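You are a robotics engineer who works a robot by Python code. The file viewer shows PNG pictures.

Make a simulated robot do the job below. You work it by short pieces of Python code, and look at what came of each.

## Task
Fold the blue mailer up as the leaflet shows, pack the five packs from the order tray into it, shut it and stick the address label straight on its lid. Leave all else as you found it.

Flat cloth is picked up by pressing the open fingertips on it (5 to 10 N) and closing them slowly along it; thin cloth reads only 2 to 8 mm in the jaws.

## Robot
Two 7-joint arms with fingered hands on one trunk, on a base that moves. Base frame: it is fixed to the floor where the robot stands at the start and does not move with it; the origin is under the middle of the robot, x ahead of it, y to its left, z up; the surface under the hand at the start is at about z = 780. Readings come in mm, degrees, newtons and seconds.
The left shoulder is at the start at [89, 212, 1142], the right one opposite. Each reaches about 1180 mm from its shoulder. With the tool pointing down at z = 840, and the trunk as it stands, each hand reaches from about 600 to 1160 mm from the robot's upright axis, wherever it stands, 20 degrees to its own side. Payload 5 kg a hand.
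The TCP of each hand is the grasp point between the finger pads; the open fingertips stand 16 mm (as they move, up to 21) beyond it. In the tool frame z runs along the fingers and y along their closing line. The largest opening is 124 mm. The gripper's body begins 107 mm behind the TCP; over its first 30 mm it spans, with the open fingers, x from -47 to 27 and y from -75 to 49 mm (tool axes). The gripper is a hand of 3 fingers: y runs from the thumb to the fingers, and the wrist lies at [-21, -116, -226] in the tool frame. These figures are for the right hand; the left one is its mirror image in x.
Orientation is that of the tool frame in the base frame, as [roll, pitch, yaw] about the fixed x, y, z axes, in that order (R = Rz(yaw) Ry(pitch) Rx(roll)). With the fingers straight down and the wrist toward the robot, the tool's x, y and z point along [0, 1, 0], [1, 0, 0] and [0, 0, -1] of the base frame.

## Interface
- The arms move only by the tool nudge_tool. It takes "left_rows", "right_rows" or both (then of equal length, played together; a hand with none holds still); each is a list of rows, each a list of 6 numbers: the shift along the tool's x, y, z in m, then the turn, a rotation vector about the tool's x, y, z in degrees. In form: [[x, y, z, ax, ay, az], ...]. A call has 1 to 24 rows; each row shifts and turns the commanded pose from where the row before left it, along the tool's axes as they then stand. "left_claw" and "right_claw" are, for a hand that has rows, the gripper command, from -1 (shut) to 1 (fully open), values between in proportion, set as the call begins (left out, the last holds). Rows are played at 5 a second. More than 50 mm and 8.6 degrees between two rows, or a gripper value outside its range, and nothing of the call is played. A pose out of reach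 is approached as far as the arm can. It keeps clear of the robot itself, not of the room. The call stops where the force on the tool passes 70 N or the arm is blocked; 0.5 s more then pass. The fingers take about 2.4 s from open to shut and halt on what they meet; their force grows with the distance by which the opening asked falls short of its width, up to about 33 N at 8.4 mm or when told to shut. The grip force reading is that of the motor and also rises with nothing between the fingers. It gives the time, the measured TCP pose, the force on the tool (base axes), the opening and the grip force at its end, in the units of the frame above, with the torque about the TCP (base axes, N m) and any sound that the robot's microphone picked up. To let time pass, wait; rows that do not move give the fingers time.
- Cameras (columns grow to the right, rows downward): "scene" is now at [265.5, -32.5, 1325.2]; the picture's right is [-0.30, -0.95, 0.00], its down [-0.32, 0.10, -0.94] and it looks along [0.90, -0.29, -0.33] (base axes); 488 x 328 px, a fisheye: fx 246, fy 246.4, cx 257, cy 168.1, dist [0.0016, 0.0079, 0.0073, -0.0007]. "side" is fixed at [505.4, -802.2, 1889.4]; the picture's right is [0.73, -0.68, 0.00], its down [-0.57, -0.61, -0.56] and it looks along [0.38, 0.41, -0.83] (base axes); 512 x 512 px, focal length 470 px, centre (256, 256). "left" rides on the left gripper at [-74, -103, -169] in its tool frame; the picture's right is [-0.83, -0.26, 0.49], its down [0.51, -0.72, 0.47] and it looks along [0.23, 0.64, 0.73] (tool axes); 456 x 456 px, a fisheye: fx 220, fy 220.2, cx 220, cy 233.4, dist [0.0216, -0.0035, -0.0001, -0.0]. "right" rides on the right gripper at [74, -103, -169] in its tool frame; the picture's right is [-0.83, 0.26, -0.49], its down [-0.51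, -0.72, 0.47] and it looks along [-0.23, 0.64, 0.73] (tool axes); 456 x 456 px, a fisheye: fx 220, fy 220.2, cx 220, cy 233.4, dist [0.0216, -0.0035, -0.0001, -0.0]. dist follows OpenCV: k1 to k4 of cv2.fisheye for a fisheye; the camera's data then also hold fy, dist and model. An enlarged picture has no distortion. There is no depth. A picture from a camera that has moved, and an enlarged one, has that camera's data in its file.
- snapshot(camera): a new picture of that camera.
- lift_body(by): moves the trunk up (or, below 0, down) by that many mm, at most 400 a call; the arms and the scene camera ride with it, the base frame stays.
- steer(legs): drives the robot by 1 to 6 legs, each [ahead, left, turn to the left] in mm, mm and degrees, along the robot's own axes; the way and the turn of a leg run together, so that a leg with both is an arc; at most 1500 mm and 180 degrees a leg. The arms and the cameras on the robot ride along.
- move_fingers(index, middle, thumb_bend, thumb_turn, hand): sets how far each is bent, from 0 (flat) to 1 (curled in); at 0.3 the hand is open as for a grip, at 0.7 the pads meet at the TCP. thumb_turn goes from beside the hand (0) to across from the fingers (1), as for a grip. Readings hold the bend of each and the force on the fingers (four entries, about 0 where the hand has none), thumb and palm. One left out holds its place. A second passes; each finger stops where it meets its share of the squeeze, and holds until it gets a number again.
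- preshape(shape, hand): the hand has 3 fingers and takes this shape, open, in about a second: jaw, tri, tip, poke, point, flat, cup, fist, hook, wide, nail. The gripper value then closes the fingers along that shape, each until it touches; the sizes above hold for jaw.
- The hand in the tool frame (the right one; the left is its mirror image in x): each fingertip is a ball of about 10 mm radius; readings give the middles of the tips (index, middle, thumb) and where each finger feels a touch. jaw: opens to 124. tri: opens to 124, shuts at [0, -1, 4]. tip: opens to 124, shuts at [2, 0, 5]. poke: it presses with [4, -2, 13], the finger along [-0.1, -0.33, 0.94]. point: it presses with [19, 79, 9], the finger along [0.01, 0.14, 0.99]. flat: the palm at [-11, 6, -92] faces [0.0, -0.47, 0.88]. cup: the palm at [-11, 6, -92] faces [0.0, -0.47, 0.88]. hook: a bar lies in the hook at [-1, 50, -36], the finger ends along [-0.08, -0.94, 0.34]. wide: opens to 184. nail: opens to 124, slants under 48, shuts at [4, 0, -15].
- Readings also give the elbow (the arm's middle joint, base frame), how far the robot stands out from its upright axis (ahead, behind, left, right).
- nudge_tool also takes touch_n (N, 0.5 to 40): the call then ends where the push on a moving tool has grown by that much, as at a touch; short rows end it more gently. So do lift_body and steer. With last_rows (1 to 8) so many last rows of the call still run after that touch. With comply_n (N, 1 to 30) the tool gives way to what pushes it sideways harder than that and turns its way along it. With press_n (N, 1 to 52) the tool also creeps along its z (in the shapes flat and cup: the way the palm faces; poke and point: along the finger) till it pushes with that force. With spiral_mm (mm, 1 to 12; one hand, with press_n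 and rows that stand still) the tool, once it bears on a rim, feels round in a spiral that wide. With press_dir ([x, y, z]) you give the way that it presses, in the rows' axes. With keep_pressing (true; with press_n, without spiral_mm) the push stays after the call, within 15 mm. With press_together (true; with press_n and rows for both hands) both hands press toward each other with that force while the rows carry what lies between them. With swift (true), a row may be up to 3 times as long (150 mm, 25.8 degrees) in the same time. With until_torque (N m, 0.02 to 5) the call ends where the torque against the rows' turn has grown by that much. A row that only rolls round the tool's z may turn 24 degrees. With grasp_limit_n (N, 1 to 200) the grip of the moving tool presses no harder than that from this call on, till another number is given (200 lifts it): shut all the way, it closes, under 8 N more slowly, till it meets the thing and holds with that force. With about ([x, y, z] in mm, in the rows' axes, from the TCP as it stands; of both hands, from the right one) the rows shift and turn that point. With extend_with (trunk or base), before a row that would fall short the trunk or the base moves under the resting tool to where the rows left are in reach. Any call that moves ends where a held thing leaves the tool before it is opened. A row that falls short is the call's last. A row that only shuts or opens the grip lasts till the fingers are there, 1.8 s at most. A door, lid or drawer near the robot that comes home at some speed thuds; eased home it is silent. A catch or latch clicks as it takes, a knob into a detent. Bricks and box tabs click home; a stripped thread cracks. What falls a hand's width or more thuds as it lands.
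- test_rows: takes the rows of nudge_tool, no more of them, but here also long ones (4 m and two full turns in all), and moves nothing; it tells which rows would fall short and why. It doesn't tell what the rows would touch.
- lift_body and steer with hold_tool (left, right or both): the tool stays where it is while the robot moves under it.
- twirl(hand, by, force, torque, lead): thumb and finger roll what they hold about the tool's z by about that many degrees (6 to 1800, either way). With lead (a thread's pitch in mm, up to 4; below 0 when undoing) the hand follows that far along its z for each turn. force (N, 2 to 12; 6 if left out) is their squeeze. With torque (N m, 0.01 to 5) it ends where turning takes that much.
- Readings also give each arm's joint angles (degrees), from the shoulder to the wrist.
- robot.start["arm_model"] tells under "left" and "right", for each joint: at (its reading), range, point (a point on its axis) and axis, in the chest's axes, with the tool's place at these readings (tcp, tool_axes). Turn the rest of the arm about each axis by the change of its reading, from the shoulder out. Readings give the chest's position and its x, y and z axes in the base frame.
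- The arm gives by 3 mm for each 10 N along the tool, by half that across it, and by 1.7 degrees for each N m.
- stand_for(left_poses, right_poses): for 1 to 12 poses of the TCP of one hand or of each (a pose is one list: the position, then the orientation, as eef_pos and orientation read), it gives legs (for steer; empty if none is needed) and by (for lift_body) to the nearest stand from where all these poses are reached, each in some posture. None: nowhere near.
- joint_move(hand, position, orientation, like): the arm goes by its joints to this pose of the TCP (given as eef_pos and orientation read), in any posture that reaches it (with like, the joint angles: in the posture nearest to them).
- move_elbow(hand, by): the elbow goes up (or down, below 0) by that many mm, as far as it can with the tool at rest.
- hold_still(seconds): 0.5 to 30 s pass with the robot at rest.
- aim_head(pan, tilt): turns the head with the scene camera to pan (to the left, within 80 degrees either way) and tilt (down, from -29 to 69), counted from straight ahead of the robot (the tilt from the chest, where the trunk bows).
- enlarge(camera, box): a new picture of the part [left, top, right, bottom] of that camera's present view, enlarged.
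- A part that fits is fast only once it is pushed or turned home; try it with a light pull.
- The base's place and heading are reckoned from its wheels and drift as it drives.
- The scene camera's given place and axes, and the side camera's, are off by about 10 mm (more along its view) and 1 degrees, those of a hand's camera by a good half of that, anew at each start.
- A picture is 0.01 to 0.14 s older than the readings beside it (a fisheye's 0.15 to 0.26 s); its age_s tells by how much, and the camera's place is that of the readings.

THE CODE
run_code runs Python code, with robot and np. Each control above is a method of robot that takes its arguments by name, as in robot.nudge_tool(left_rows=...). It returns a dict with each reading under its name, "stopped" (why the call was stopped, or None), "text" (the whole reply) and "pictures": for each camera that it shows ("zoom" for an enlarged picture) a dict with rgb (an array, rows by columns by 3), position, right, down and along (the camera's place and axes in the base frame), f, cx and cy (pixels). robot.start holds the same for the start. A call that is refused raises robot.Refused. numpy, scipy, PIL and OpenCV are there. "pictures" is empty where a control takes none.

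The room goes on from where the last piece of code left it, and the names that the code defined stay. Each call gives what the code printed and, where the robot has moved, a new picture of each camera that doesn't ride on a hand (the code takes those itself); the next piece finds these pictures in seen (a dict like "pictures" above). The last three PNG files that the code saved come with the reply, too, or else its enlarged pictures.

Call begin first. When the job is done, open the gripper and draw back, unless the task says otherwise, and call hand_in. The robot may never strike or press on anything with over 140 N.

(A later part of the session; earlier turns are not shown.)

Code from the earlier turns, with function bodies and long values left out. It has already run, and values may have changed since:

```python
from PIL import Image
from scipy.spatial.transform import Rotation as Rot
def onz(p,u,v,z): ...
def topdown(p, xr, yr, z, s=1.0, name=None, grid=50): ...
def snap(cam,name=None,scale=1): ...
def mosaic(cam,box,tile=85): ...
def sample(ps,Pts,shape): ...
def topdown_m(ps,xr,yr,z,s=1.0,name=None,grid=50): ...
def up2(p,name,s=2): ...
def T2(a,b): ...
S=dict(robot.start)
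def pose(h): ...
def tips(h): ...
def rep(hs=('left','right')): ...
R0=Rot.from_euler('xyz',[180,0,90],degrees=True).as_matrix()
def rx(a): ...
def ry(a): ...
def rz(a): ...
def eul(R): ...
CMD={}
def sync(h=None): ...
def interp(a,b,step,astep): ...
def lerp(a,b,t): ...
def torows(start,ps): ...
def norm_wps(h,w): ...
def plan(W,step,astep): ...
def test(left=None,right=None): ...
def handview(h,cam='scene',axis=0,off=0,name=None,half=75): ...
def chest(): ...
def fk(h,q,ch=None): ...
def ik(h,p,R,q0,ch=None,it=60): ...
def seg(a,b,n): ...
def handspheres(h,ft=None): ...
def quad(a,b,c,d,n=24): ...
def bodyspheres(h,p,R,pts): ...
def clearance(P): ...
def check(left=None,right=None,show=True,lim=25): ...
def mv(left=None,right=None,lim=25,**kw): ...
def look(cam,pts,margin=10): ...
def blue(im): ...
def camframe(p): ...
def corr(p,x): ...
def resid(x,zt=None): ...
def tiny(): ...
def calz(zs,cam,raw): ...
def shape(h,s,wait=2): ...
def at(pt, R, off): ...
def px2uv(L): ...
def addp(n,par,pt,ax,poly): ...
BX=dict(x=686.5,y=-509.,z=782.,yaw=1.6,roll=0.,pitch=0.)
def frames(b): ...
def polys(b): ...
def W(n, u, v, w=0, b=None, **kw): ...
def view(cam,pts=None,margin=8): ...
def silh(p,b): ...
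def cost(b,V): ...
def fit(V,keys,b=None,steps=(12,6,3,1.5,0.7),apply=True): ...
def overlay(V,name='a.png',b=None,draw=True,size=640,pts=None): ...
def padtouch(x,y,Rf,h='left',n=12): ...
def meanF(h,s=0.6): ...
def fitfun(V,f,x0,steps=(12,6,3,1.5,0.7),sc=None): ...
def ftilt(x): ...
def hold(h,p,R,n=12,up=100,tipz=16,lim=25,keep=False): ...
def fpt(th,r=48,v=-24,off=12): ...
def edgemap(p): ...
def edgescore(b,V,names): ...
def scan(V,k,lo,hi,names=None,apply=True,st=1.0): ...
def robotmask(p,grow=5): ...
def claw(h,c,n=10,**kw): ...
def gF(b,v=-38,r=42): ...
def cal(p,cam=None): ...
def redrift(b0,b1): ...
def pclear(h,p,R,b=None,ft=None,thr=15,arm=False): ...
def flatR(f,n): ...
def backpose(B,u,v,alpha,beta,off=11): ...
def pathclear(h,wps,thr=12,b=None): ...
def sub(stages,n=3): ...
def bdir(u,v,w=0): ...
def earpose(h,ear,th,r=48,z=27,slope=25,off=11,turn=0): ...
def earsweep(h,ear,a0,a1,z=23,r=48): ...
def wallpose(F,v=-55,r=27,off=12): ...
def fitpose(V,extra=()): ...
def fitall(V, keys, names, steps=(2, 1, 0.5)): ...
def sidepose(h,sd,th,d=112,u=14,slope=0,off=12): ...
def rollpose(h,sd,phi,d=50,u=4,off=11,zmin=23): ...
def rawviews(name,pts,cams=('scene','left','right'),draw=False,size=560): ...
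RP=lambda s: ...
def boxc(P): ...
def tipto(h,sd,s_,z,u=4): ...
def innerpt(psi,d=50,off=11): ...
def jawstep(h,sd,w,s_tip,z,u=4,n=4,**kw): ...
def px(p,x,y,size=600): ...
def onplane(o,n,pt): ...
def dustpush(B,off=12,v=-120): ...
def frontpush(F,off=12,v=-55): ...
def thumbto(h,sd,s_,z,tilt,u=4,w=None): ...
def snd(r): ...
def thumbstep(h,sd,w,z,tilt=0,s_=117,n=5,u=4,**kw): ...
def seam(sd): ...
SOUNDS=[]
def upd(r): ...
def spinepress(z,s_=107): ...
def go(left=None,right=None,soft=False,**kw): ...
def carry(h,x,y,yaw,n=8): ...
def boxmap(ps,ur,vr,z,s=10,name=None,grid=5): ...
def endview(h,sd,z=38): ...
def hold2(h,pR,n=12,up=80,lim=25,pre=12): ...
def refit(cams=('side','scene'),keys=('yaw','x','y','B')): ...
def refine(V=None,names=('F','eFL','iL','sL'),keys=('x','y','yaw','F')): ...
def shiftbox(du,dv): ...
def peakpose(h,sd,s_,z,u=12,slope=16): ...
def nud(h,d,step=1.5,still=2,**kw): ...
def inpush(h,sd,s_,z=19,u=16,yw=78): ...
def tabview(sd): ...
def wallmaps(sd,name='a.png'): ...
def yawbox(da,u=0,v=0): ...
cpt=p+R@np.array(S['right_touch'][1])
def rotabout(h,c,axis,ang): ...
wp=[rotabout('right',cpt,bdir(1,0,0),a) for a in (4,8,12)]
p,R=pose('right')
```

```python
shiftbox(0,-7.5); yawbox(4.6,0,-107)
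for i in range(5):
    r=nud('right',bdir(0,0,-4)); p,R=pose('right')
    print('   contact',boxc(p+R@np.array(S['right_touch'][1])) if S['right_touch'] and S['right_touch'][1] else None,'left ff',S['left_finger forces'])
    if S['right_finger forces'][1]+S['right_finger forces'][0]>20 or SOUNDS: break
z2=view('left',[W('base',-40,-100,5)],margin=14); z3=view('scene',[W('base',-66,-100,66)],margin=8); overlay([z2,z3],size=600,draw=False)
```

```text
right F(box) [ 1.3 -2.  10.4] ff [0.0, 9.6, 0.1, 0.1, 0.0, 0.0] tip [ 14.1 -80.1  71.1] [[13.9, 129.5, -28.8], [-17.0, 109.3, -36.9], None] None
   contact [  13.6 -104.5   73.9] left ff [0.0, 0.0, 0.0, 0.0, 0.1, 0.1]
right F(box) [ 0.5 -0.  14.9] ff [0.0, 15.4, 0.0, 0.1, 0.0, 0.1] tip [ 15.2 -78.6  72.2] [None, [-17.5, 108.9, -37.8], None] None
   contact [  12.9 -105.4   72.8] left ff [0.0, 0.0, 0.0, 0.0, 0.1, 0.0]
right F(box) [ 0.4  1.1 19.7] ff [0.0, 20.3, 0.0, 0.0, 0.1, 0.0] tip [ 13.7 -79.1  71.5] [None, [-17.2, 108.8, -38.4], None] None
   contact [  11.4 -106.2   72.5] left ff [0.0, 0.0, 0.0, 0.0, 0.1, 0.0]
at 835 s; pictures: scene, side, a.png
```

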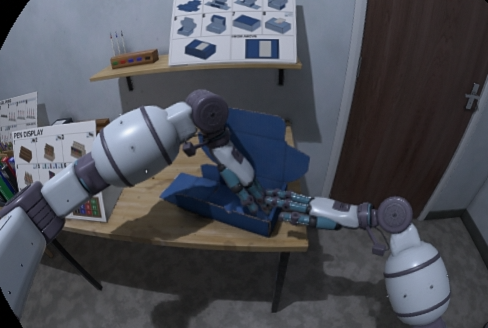

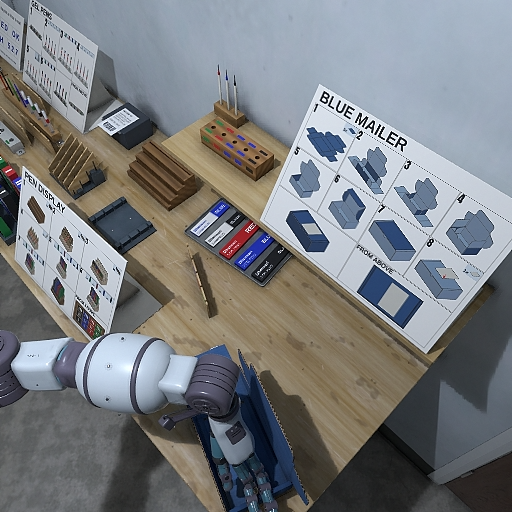

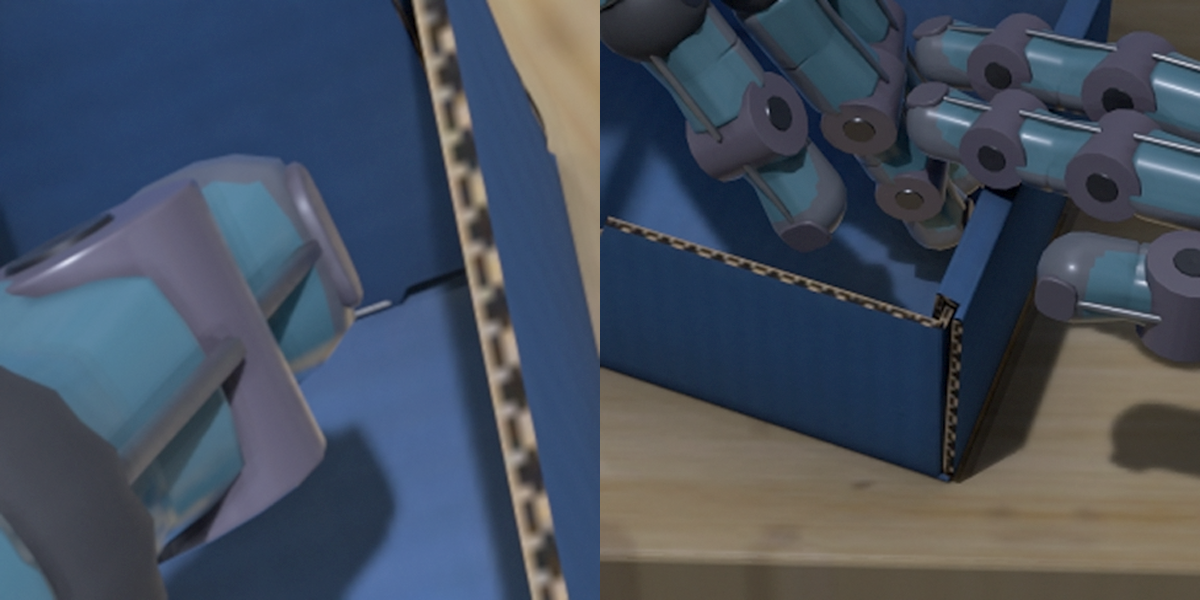

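```python
V=refit(); print(boxc(tips('left')),boxc(tips('right')))
tp=boxc(tips('left'))[1]
g=inpush('left','R',-tp[1]-4,z=17,u=32,yw=66); print(pclear('left',*g,b=dict(BX,sR=90,pR=90,iR=90),thr=15))
go(left=g,step=3,astep=2,quiet=True)
for i in range(12):
    r=nud('left',bdir(0,-2,0),step=1); print('   tips',boxc(tips('left'))[:2].round(1).tolist(),S['right_finger forces'])
    if sum(S['left_finger forces'][:2])>9 or SOUNDS: break
z2=view('left',[W('base',-40,-100,5)],margin=14); z3=view('scene',[W('base',-66,-100,66)],margin=8); overlay([z2,z3],size=600,draw=False)
```

```text
{'yaw': -18.3, 'x': 622.9, 'y': -612.2, 'B': 89.6}
[[ -7.2 -78.   29.3]
 [ 23.3 -72.7  16.1]
 [-51.2 -54.6  74.3]] [[ -18.7  -81.5   79.2]
 [  14.   -72.9   71.5]
 [ -61.4 -133.3   88.2]]
{'base:middle': 6, 'F:thumb': 13, 'iR:index': 12}
left F(box) [0.1 0.1 0. ] ff [0.0, 0.0, 0.1, 0.0, 0.0, 0.1] tip [ 32.2 -69.5  16.1] None None
   tips [[2.4, -78.1, 29.1], [32.2, -69.5, 16.1]] [0.0, 22.5, 0.0, 0.1, 0.0, 0.0]
left F(box) [-0.6  0.8  0. ] ff [0.0, 0.1, 0.1, 0.0, 0.0, 0.0] tip [ 32.5 -71.9  16.2] [[-9.0, 94.3, -65.7], None, None] None
   tips [[1.9, -80.2, 29.0], [32.5, -71.9, 16.2]] [0.0, 20.5, 0.0, 0.0, 0.1, 0.0]
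left F(box) [-1.1  1.7 -0.7] ff [0.7, 0.0, 0.0, 0.0, 0.0, 0.0] tip [ 31.5 -74.4  16.5] [[-8.0, 93.8, -63.7], None, None] None
   tips [[0.9, -82.7, 29.3], [31.5, -74.4, 16.5]] [0.1, 20.7, 0.1, 0.0, 0.0, 0.0]
left F(box) [-1.2  3.6  0.7] ff [3.3, 0.0, 0.0, 0.0, 0.0, 0.0] tip [ 32.5 -74.2  16.5] [[-21.5, 129.3, -26.4], None, None] None
   tips [[2.2, -81.8, 28.7], [32.5, -74.2, 16.5]] [0.0, 20.9, 0.0, 0.0, 0.0, 0.0]
left F(box) [-0.8  4.8 -0.5] ff [4.9, 0.0, 0.0, 0.0, 0.0, 0.0] tip [ 32.1 -76.   15.3] [[-21.8, 128.1, -27.3], None, None] None
   tips [[1.9, -83.7, 27.5], [32.1, -76.0, 15.3]] [0.0, 20.6, 0.1, 0.0, 0.0, 0.1]
left F(box) [-0.9  7.7 -0.1] ff [4.4, 0.0, 0.1, 0.0, 0.0, 0.0] tip [ 32.5 -76.4  14.5] [[-22.0, 129.1, -27.1], None, None] None
   tips [[2.7, -84.8, 28.3], [32.5, -76.4, 14.5]] [0.0, 18.9, 0.1, 0.0, 0.1, 0.0]
left F(box) [-1.1  8.  -0.9] ff [5.8, 0.0, 0.1, 0.0, 0.1, 0.0] tip [ 32.6 -78.5  14.3] [[-21.8, 130.3, -28.4], None, None] None
   tips [[2.8, -87.0, 28.2], [32.6, -78.5, 14.3]] [0.0, 17.8, 0.0, 0.0, 0.0, 0.0]
left F(box) [-1.1 10.4 -1. ] ff [4.4, 0.0, 0.1, 0.0, 0.0, 0.0] tip [ 33.4 -78.4  13.8] [[-21.9, 82.0, -79.8], None, None] None
   tips [[4.1, -88.4, 27.8], [33.4, -78.4, 13.8]] [0.0, 17.2, 0.0, 0.0, 0.1, 0.0]
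left F(box) [-0.7 10.9 -2.3] ff [3.5, 0.0, 0.0, 0.1, 0.0, 0.0] tip [ 33.  -80.   12.6] [[-23.3, 80.9, -76.5], None, None] None
   tips [[3.6, -90.0, 26.6], [33.0, -80.0, 12.6]] [0.1, 14.1, 0.0, 0.1, 0.0, 0.1]
left F(box) [ 0.6 11.4 -3.2] ff [3.5, 0.0, 0.0, 0.0, 0.1, 0.0] tip [ 33.8 -82.9  13.4] [[-22.1, 81.4, -75.5], None, None] None
   tips [[4.0, -91.6, 27.3], [33.8, -82.9, 13.4]] [0.0, 14.0, 0.0, 0.0, 0.0, 0.0]
left F(box) [ 1.3 15.  -5.1] ff [3.5, 0.1, 0.0, 0.0, 0.0, 0.0] tip [ 34.4 -81.5  12.6] [[-22.0, 80.9, -75.8], None, None] None
   tips [[5.2, -90.5, 24.9], [34.4, -81.5, 12.6]] [0.0, 12.0, 0.0, 0.0, 0.1, 0.1]
left F(box) [ 0.7 18.7 -4.7] ff [2.7, 0.0, 0.0, 0.1, 0.0, 0.1] tip [ 34.3 -83.2  13.8] [[-23.0, 81.3, -76.1], None, None] None
   tips [[4.5, -91.9, 27.2], [34.3, -83.2, 13.8]] [0.0, 11.6, 0.1, 0.0, 0.1, 0.0]
at 852 s; pictures: scene, side, a.png
```

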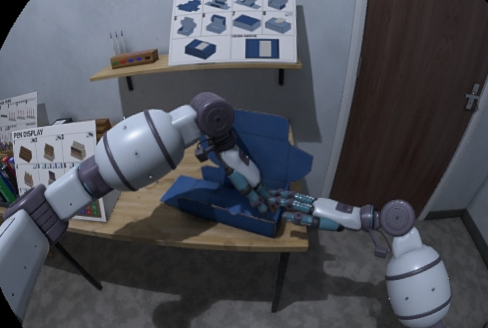

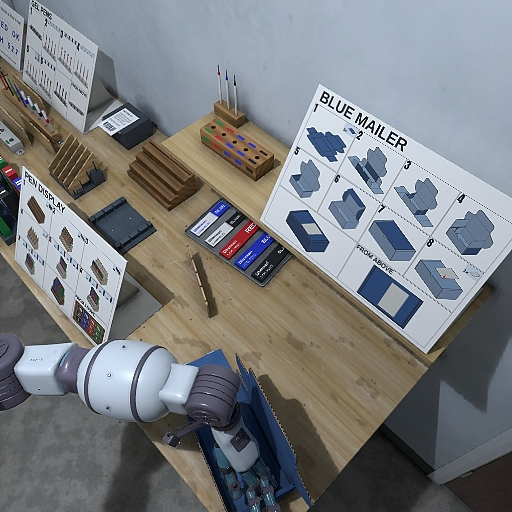

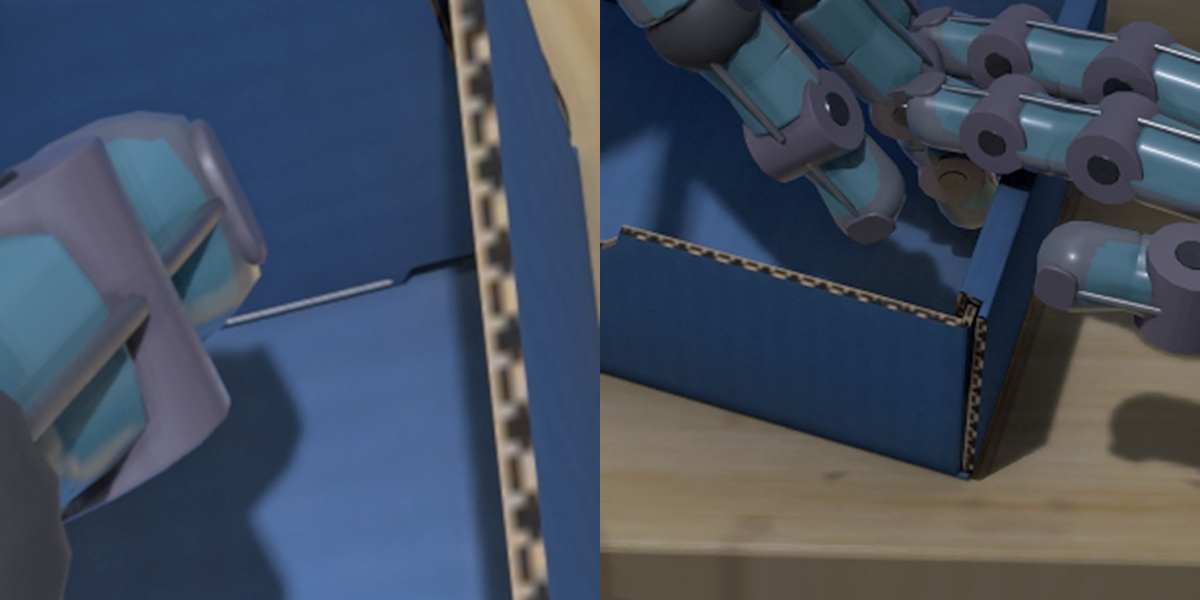

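```python
sync('left'); go(left=(CMD['left'][0]+bdir(0,35,8),None),step=4,quiet=True); sync('left')
z2=view('left',[W('base',-40,-100,5)],margin=14)
sync('right'); go(right=(CMD['right'][0]+bdir(0,0,45),None),step=4,quiet=True); sync('right')
z3=view('left',[W('base',-40,-100,5)],margin=14)
go(left=(CMD['left'][0]+bdir(-10,30,15),None),step=8,quiet=True); go(left=(CMD['left'][0]+bdir(-20,20,100),None),step=12,quiet=True)
mv(right=(CMD['right'][0]+bdir(0,-80,60),None),quiet=True,lim=10)
V=refit(); overlay([z2,z3],size=450,draw=False,name='b.png'); overlay(V,size=560)
```

```text
{'yaw': -15.8, 'x': 618.5, 'y': -619.3, 'B': 89.5}
at 862 s; pictures: scene, side, b.png, a.png
```

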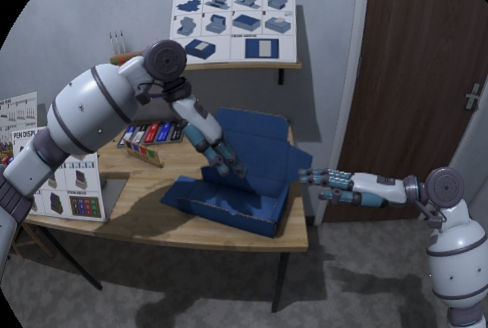

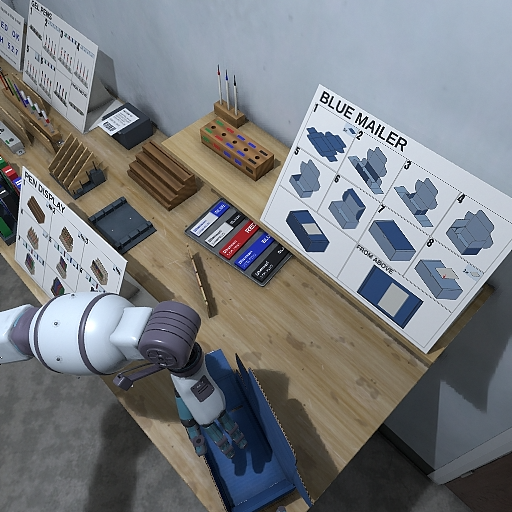

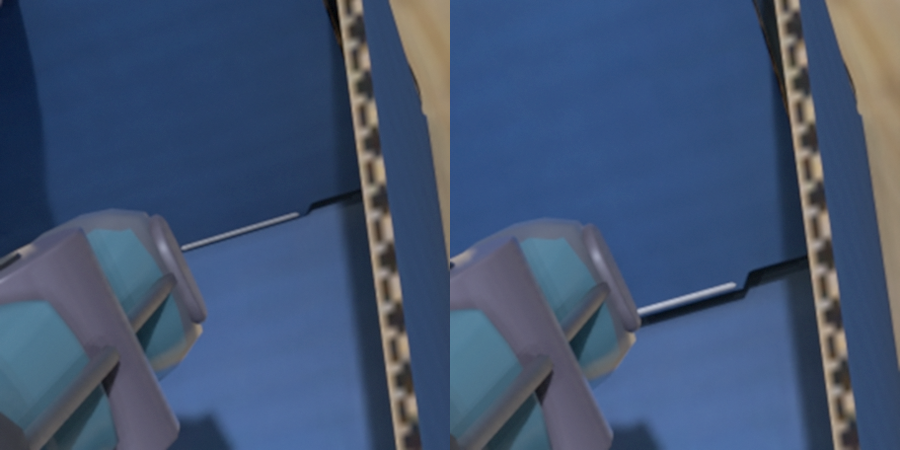

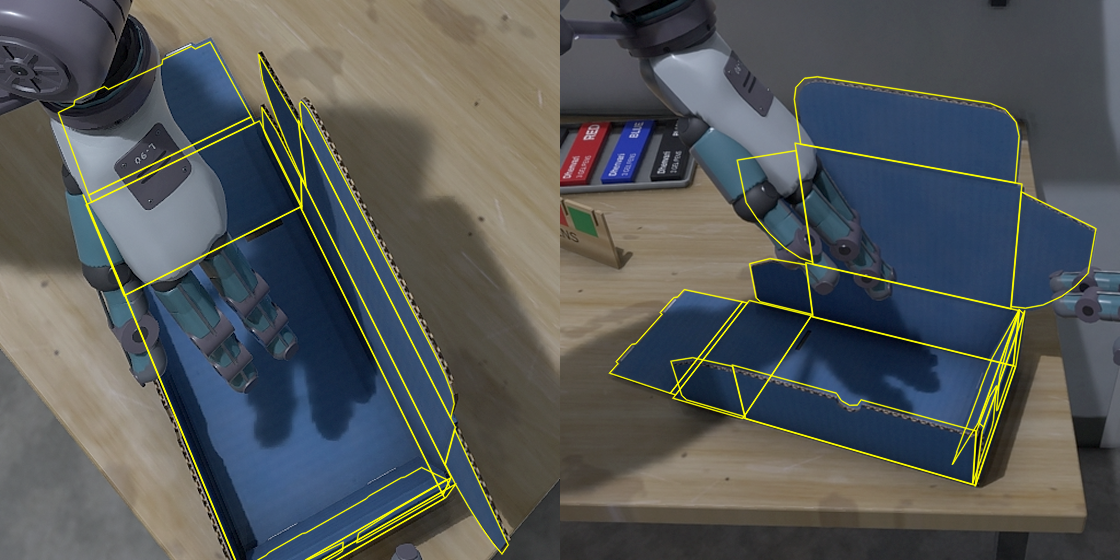

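```python
print(boxc(onz(*px(z2,297,214,450),784)),boxc(onz(*px(z3,285,286,450),785.5)))
wallmaps('R')
shape('right','jaw',2); claw('right',-0.2,6)
```

```text
[-53.1 -92.    2. ] [-50.2 -79.    3.5]
right jaw [[7.8, 70.9, 3.7], [-15.1, 71.8, 5.6], [0.4, -72.4, 2.2]]
right claw -0.2 w 48.0 grip 0.1 [[8.0, 33.3, 5.7], [-14.8, 35.6, 4.7], [-0.3, -35.5, 3.7]] [0.1, 0.0, 0.0, 0.1, 0.1, 0.0] None
at 868 s; pictures: scene, side, a.png
```

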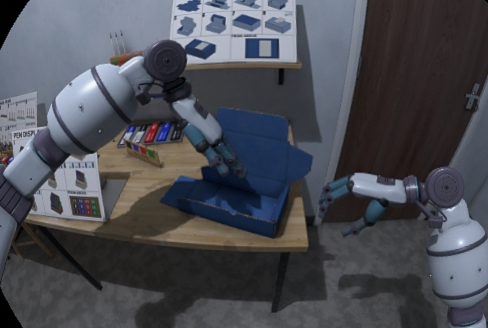

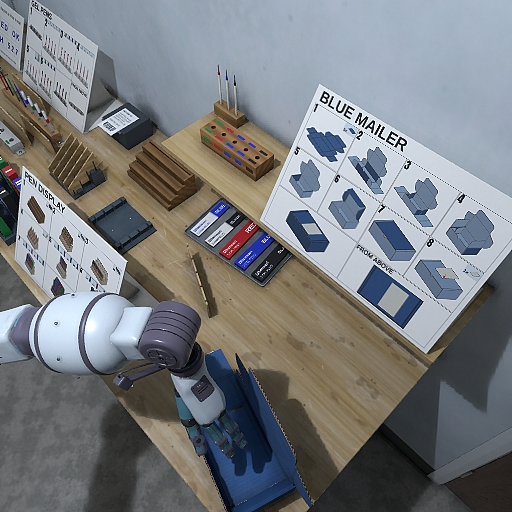

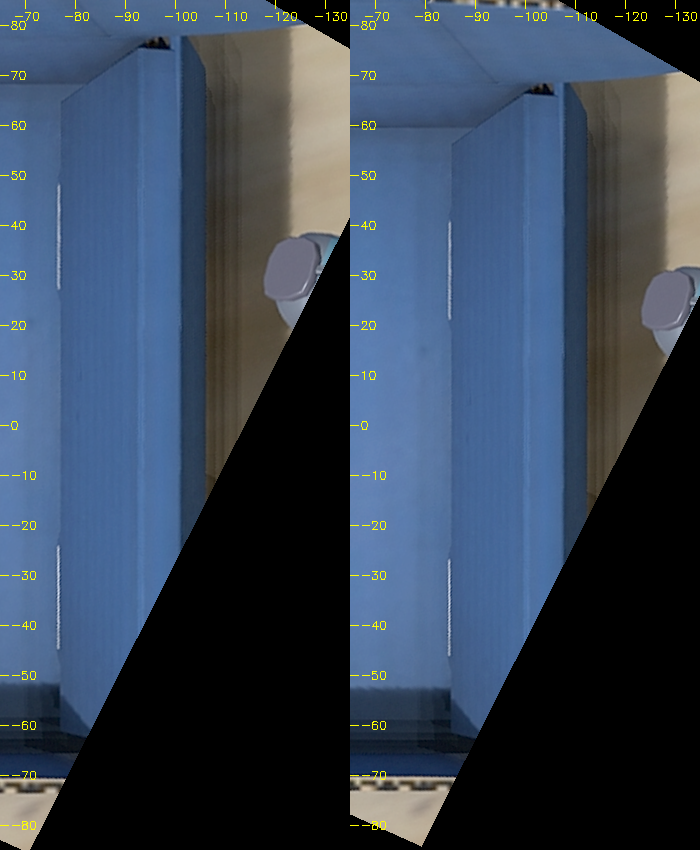

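```python
shiftbox(1,1.5)
RJ=rz(BX['yaw']+90)@R0; BX.update(sR=90,pR=70,iR=92)
mv(left=[(CMD['left'][0]+bdir(-90,60,20),None)],quiet=True)
wp=[(W('base',20,-200,170),RJ),(W('base',18,-102,120),RJ),(W('base',18,-102,32),RJ)]
print(pathclear('right',wp,12)); mv(right=wp[:2],quiet=True,lim=10,step=20); go(right=wp[2],step=8,touch_n=4,quiet=True)
claw('right',-0.6,6,grasp_limit_n=200); claw('right',-1,12,grasp_limit_n=9); print(boxc(tips('right')))
V=refit()
def levelpose(h,sd,s_,z,u=-44,slope=5,yw=62,roll=0.3):
    s=1 if sd=='L' else -1; a=np.radians(slope); fh=rz(s*yw)@bdir(1,0,0); f=fh*np.cos(a)+np.array([0,0,-np.sin(a)])
    side=np.cross(fh,[0,0,1])*(-s)
    return at(W('base',u,s*s_,z),flatR(f,np.array([0,0,-1])+roll*side),S[h+'_fingertips'][1])
for sl in (5,8):
  for yw in (55,65):
    print(sl,yw,pclear('left',*levelpose('left','R',104,78,slope=sl,yw=yw),thr=14)); check(left=[levelpose('left','R',100,120,slope=sl,yw=yw),levelpose('left','R',104,76,slope=sl,yw=yw)],lim=8,show=False)
tabview('R')
```

```text
{'T:palm': 6, 'lid:palm': 8, 'dR:palm': 3, 'iR:index': 5, 'iR:middle': 8}
t 876.1 stopped: stopped in row 11 (right hand): the force on the tool changed by as much as was asked; the commanded pose now lies on the row's line, as far along as the tool got []
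  left pos [ 526.7 -413.7  972.6] ori [-158.1    0.     5.6] F [0.1 0.1 0.4] T [0.02, -0.02, 0.02] w 0.0 ff [0.0, 0.0, 0.0, 0.1, 0.1, 0.0] elbow [ 258.1  -86.7 1079.9] q [ 98.1  58.1 -53.3 113.5  93.1 -96.9 -31.3]
  right pos [ 610.5 -720.6  817.4] ori [179.8  -0.1 163.7] F [ 0.8 -0.9 -0.9] T [0.01, 0.0, -0.01] w 48.1 ff [0.0, 0.0, 0.1, 0.1, 0.1, 0.0] elbow [  282.8 -1079.3   847.3] q [ 70.6  24.3 -33.2 102.9  64.  -87.6 -28. ]
Traceback (most recent call last):
  File "code103", line 6, in <module>
    print(pathclear('right',wp,12)); mv(right=wp[:2],quiet=True,lim=10,step=20); go(right=wp[2],step=8,touch_n=4,quiet=True)
                                                                                 ~~^^^^^^^^^^^^^^^^^^^^^^^^^^^^^^^^^^^^^^^^^
  File "code85", line 6, in go
    rep(); raise RuntimeError('STOPPED: '+str(r['stopped']))
           ^^^^^^^^^^^^^^^^^^^^^^^^^^^^^^^^^^^^^^^^^^^^^^^^^
RuntimeError: STOPPED: stopped in row 11 (right hand): the force on the tool changed by as much as was asked; the commanded pose now lies on the row's line, as far along as the tool got
at 876 s; pictures: scene, side
```

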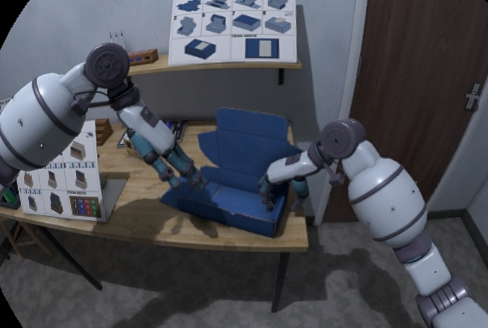

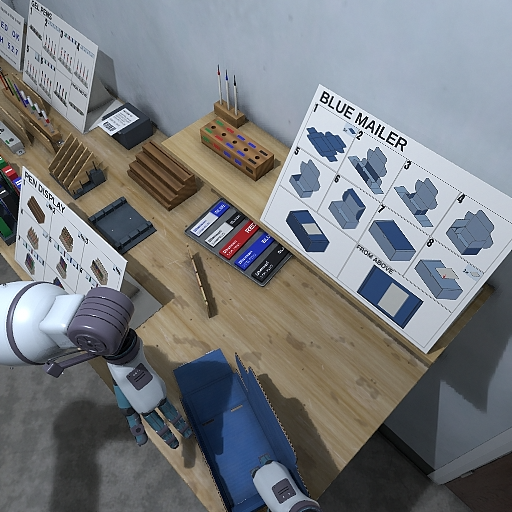

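```python
import inspect
sync()
V=rawviews('a.png',[W('base',u,-100,z) for u in(-80,80) for z in (0,80)],cams=('side','scene','left'),draw=True,size=580)
snap('side','b.png',2); snap('scene','c.png',2)
print(boxc(tips('right')).round(1))
```

```text
[[  11.2  -67.8   29.8]
 [  34.   -65.6   30.8]
 [  18.9 -136.6   31.6]]
at 876 s; pictures: a.png, b.png, c.png
```

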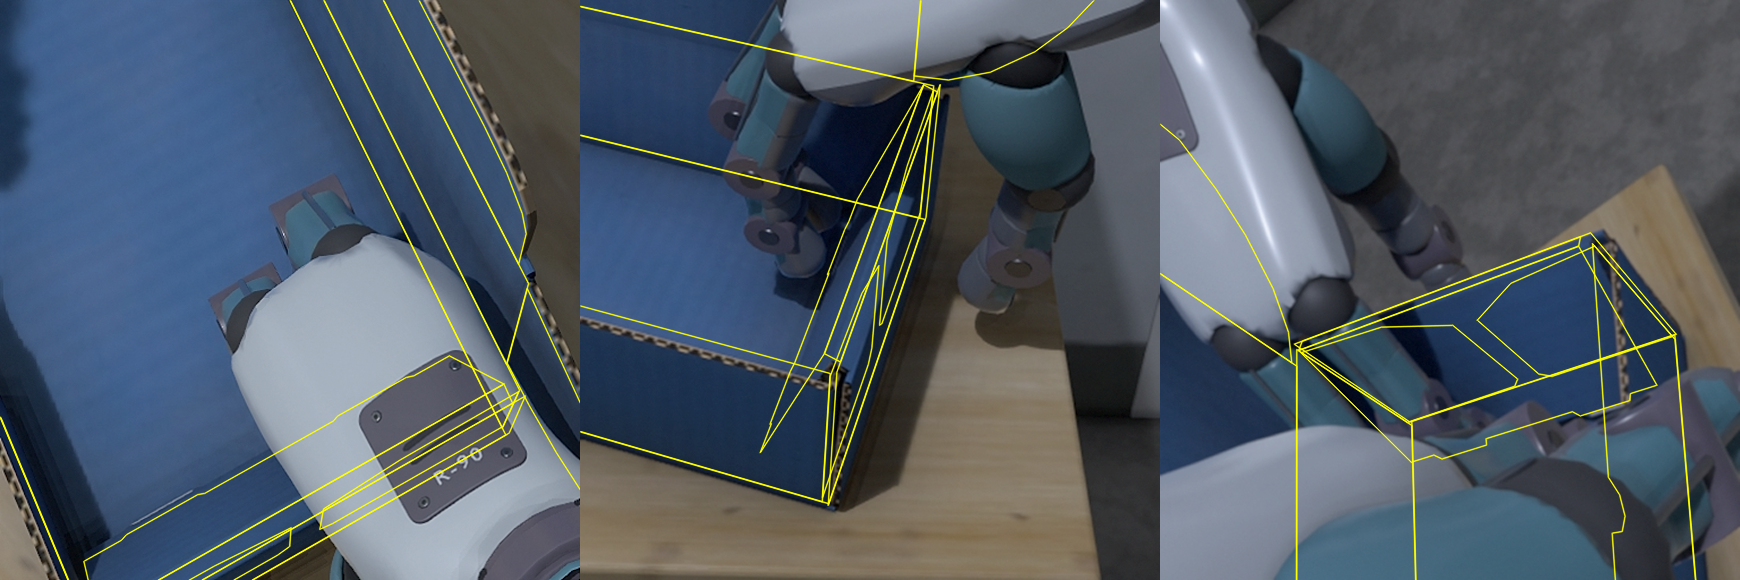

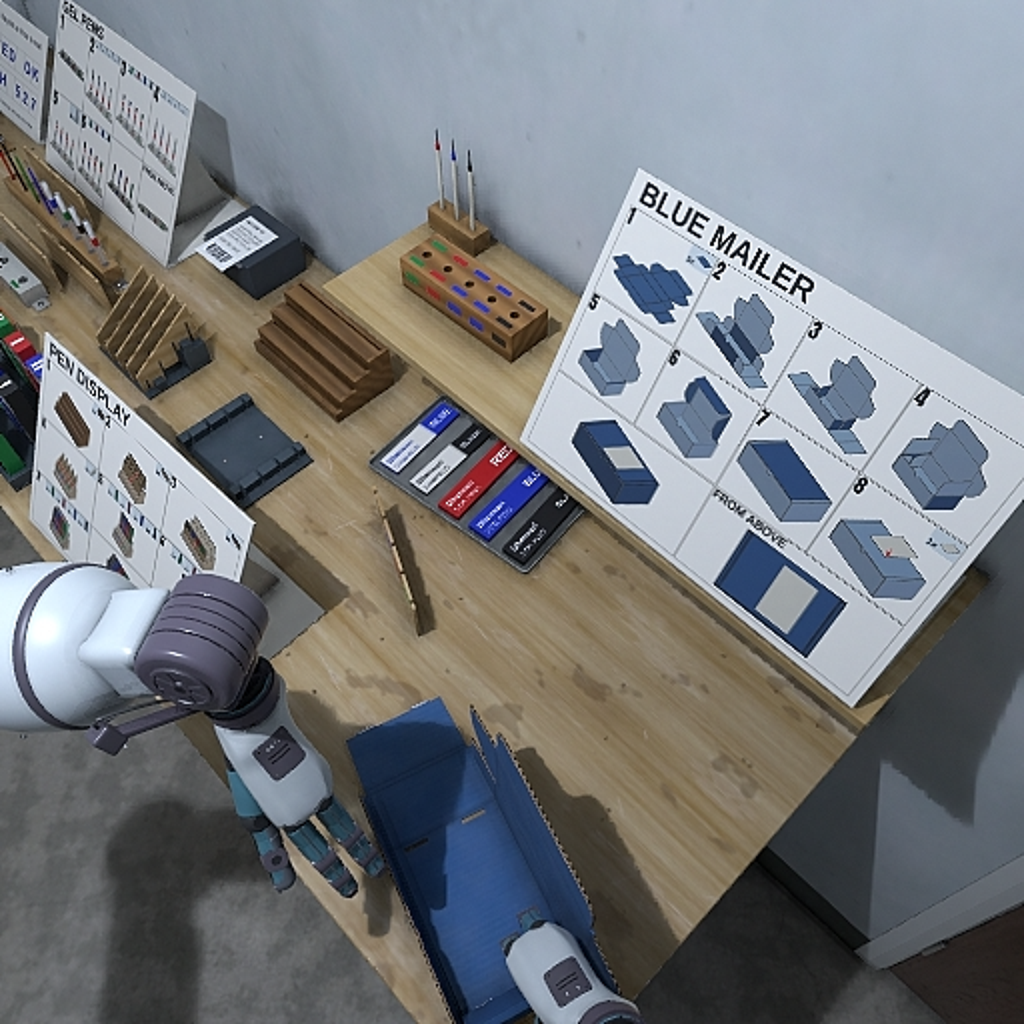

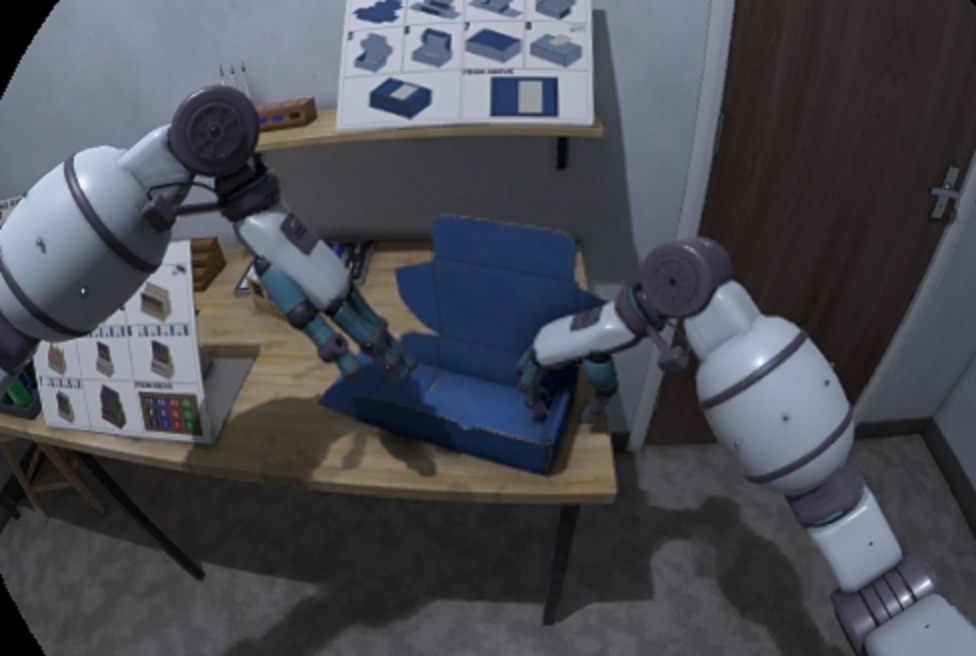

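```python
go(right=(CMD['right'][0]+bdir(0,-1.5,-3),None),step=2,quiet=True)
claw('right',-1,n=14,grasp_limit_n=9); print(boxc(tips('right')).round(1), meanF('right')@rz(BX['yaw']))
def levelpose(h,sd,s_,z,u=-44,slope=5,yw=60,roll=0.3,off=None):
    s=1 if sd=='L' else -1; a=np.radians(slope)
    fh=bdir(np.cos(np.radians(yw)),s*np.sin(np.radians(yw)),0)
    f=fh*np.cos(a)+np.array([0,0,-np.sin(a)])
    side=np.cross(f,[0,0,1.0]); side/=np.linalg.norm(side)   # to the right of the finger
    R=flatR(f,np.array([0,0,-1.0])+roll*side*(1 if h=='left' else -1))
    return at(W('base',u,s*s_,z),R,S[h+'_fingertips'][1] if off is None else off)
p,R=levelpose('left','R',104,86)
print(boxc(p+np.array(S['left_fingertips'])@R.T).round(0))
print(pclear('left',p,R,thr=25))
print(check(left=[(p+[0,0,70],R),(p,R)]))
tabview('R')
```

```text
right claw -1 w 13.5 grip 8.9 [[7.8, 17.5, 4.5], [-16.0, 17.3, 4.1], [-0.6, -9.3, 1.7]] [2.7, 1.6, 0.0, 0.0, 4.3, 0.0] None
[[  12.2  -86.7   27.7]
 [  35.9  -87.1   28. ]
 [  20.3 -113.6   30.4]] [ 0.7 -1.1  0.1]
[[ -74. -108.  103.]
 [ -44. -104.   86.]
 [-131.  -76.  117.]]
{'F:index': 23, 'F:middle': 17, 'eFR:index': 25, 'eFR:middle': 10, 'sR:index': 20, 'sR:middle': 4, 'pR:index': 20, 'pR:middle': 2, 'iR:index': 20, 'iR:middle': 2}
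check: every row is in reach {('both', 'hands'): (22, 'middle', 'palm')} {'left': (array([ 56.,  48., -33., 115.,  98., -58., -31.]), 0, array([ 157., -135.,  877.]))}
False
at 882 s; pictures: scene, side, a.png
```

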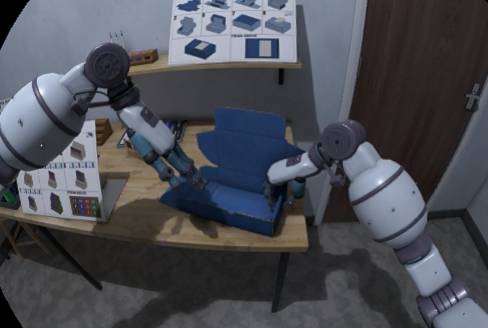

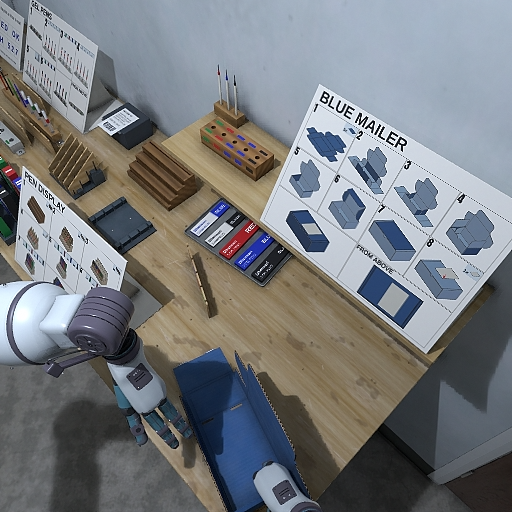

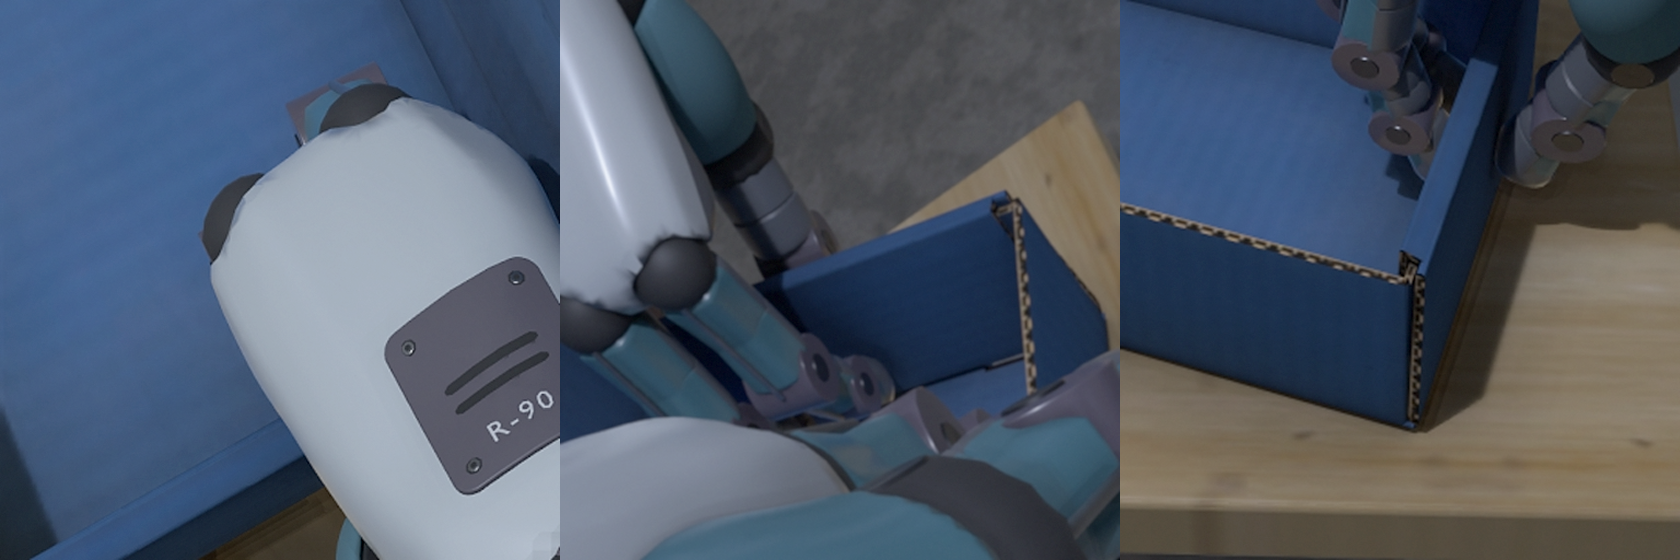

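```python
p,R=levelpose('left','R',102,95)
mv(left=[(p+[0,0,60],R),(p,R)],lim=15,step=20)
print(boxc(tips('left')).round(0))
z2=view('left',[W('base',u,-100,z) for u in(-66,10) for z in(0,72)],margin=4)
z3=view('scene',[W('base',-50,-100,70)],margin=20)
z1=view('right',[W('base',-50,-100,70)],margin=30)
overlay([z2,z3,z1],size=580,draw=False)
```

```text
t 885.4 stopped: None []
  left pos [ 489.5 -607.9  816.3] ori [157.5  16.9  15.9] F [-0.4 -0.4 -0.1] T [0.01, 0.03, -0.02] w 0.0 ff [0.0, 0.0, 0.0, 0.0, 0.0, 0.0] elbow [180.2 -99.4 940. ] q [ 65.9  55.  -47.1 115.  104.3 -49.  -31.6]
   err left [ 1.7 -0.4 -0.5] 0.4
[[ -71. -106.  110.]
 [ -42. -102.   94.]
 [-128.  -74.  126.]]
at 885 s; pictures: scene, side, a.png
```

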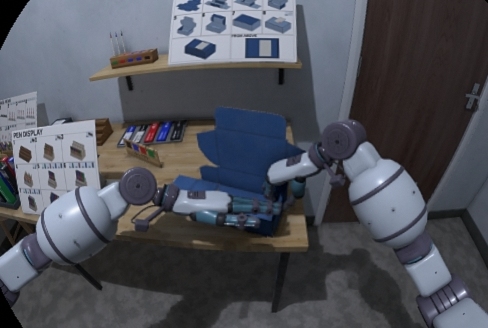

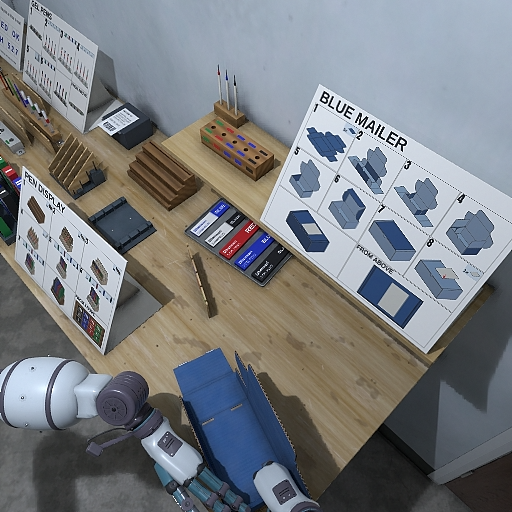

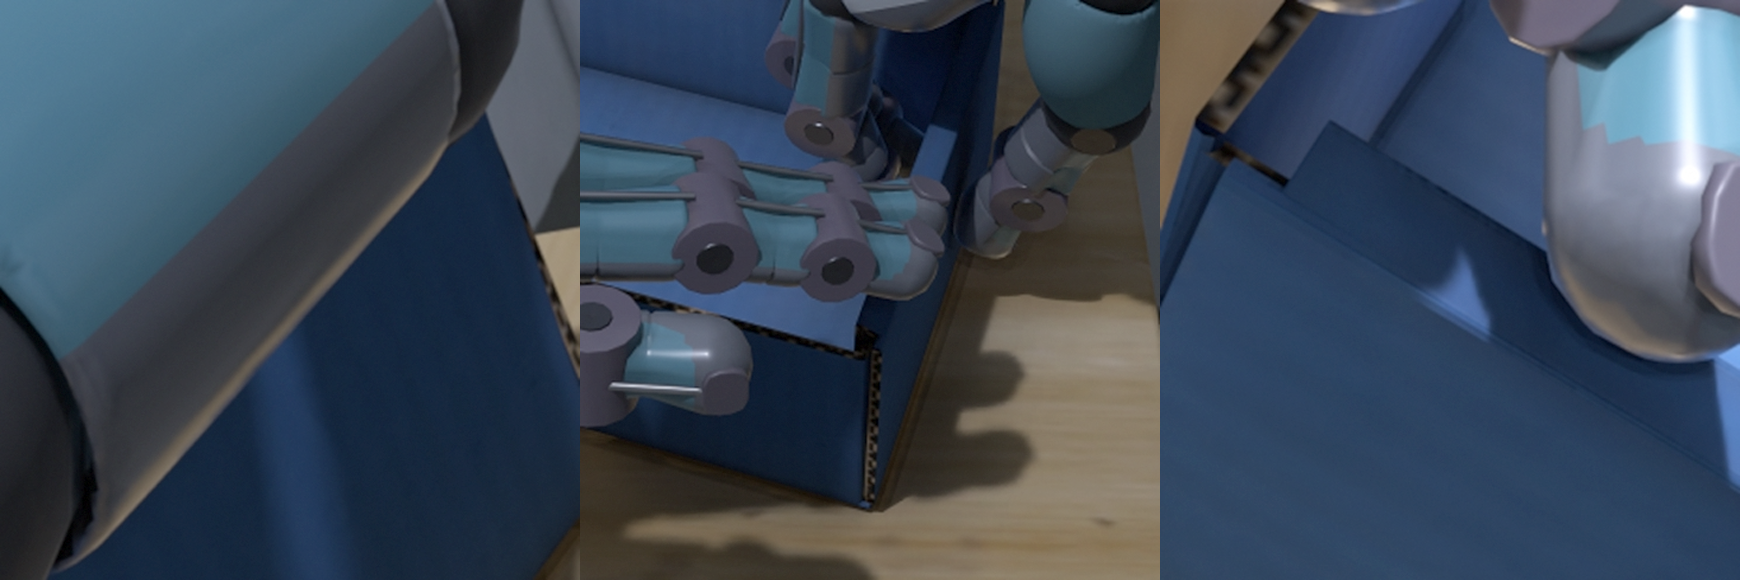

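```python
for i in range(8):
    r=nud('left',np.array([0,0,-3.0]) if i<3 else np.array([0,0,-1.5]))
    F=np.array(S['left_mean force'])
    if F[2]>11: break
print(meanF('right')@rz(BX['yaw']), S['right_finger forces'], boxc(tips('right')).round(1))
z3=view('scene',[W('base',-50,-100,70)],margin=14)
z1=view('right',[W('base',-50,-100,70)],margin=45)
overlay([z3,z1],size=700,draw=False)
```

```text
left F(box) [0.  0.2 0.1] ff [0.1, 0.0, 0.0, 0.1, 0.0, 0.0] tip [ -43.3 -103.6   91.1] None None
left F(box) [ 0.1  0.3 -0.4] ff [0.1, 0.0, 0.0, 0.0, 0.0, 0.0] tip [ -41.9 -101.7   87.3] None None
left F(box) [ 0.3 -0.2 -0.2] ff [0.1, 0.2, 0.0, 0.0, 0.0, 0.1] tip [ -43.6 -101.6   85.4] None None
left F(box) [ 0.  -0.3  0.4] ff [0.0, 1.2, 0.0, 0.0, 0.1, 0.0] tip [ -45.4 -101.7   82.3] [None, [17.8, 120.0, -13.0], None] None
left F(box) [ 0.4 -0.   0.4] ff [0.1, 1.0, 0.1, 0.0, 0.1, 0.0] tip [ -45.4 -102.2   81.6] [None, [18.6, 119.8, -15.2], None] None
left F(box) [-0.1 -0.2  0.1] ff [0.1, 0.0, 0.0, 0.1, 0.0, 0.0] tip [ -39.4 -102.5   92.3] None None
left F(box) [-0.1 -0.  -0.1] ff [0.0, 0.0, 0.0, 0.1, 0.0, 0.0] tip [ -42.5 -103.5   86.1] None None
left F(box) [-0.2 -0.   0.1] ff [0.0, 0.5, 0.1, 0.0, 0.0, 0.1] tip [ -41.4 -104.    82.2] [None, [19.1, 126.1, -18.2], None] None
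[0.2 0.6 0. ] [3.6, 2.3, 0.0, 0.0, 5.8, 0.0] [[  11.6  -89.1   28.2]
 [  35.   -87.5   28.5]
 [  18.5 -113.8   29.1]]
at 893 s; pictures: scene, side, a.png
```

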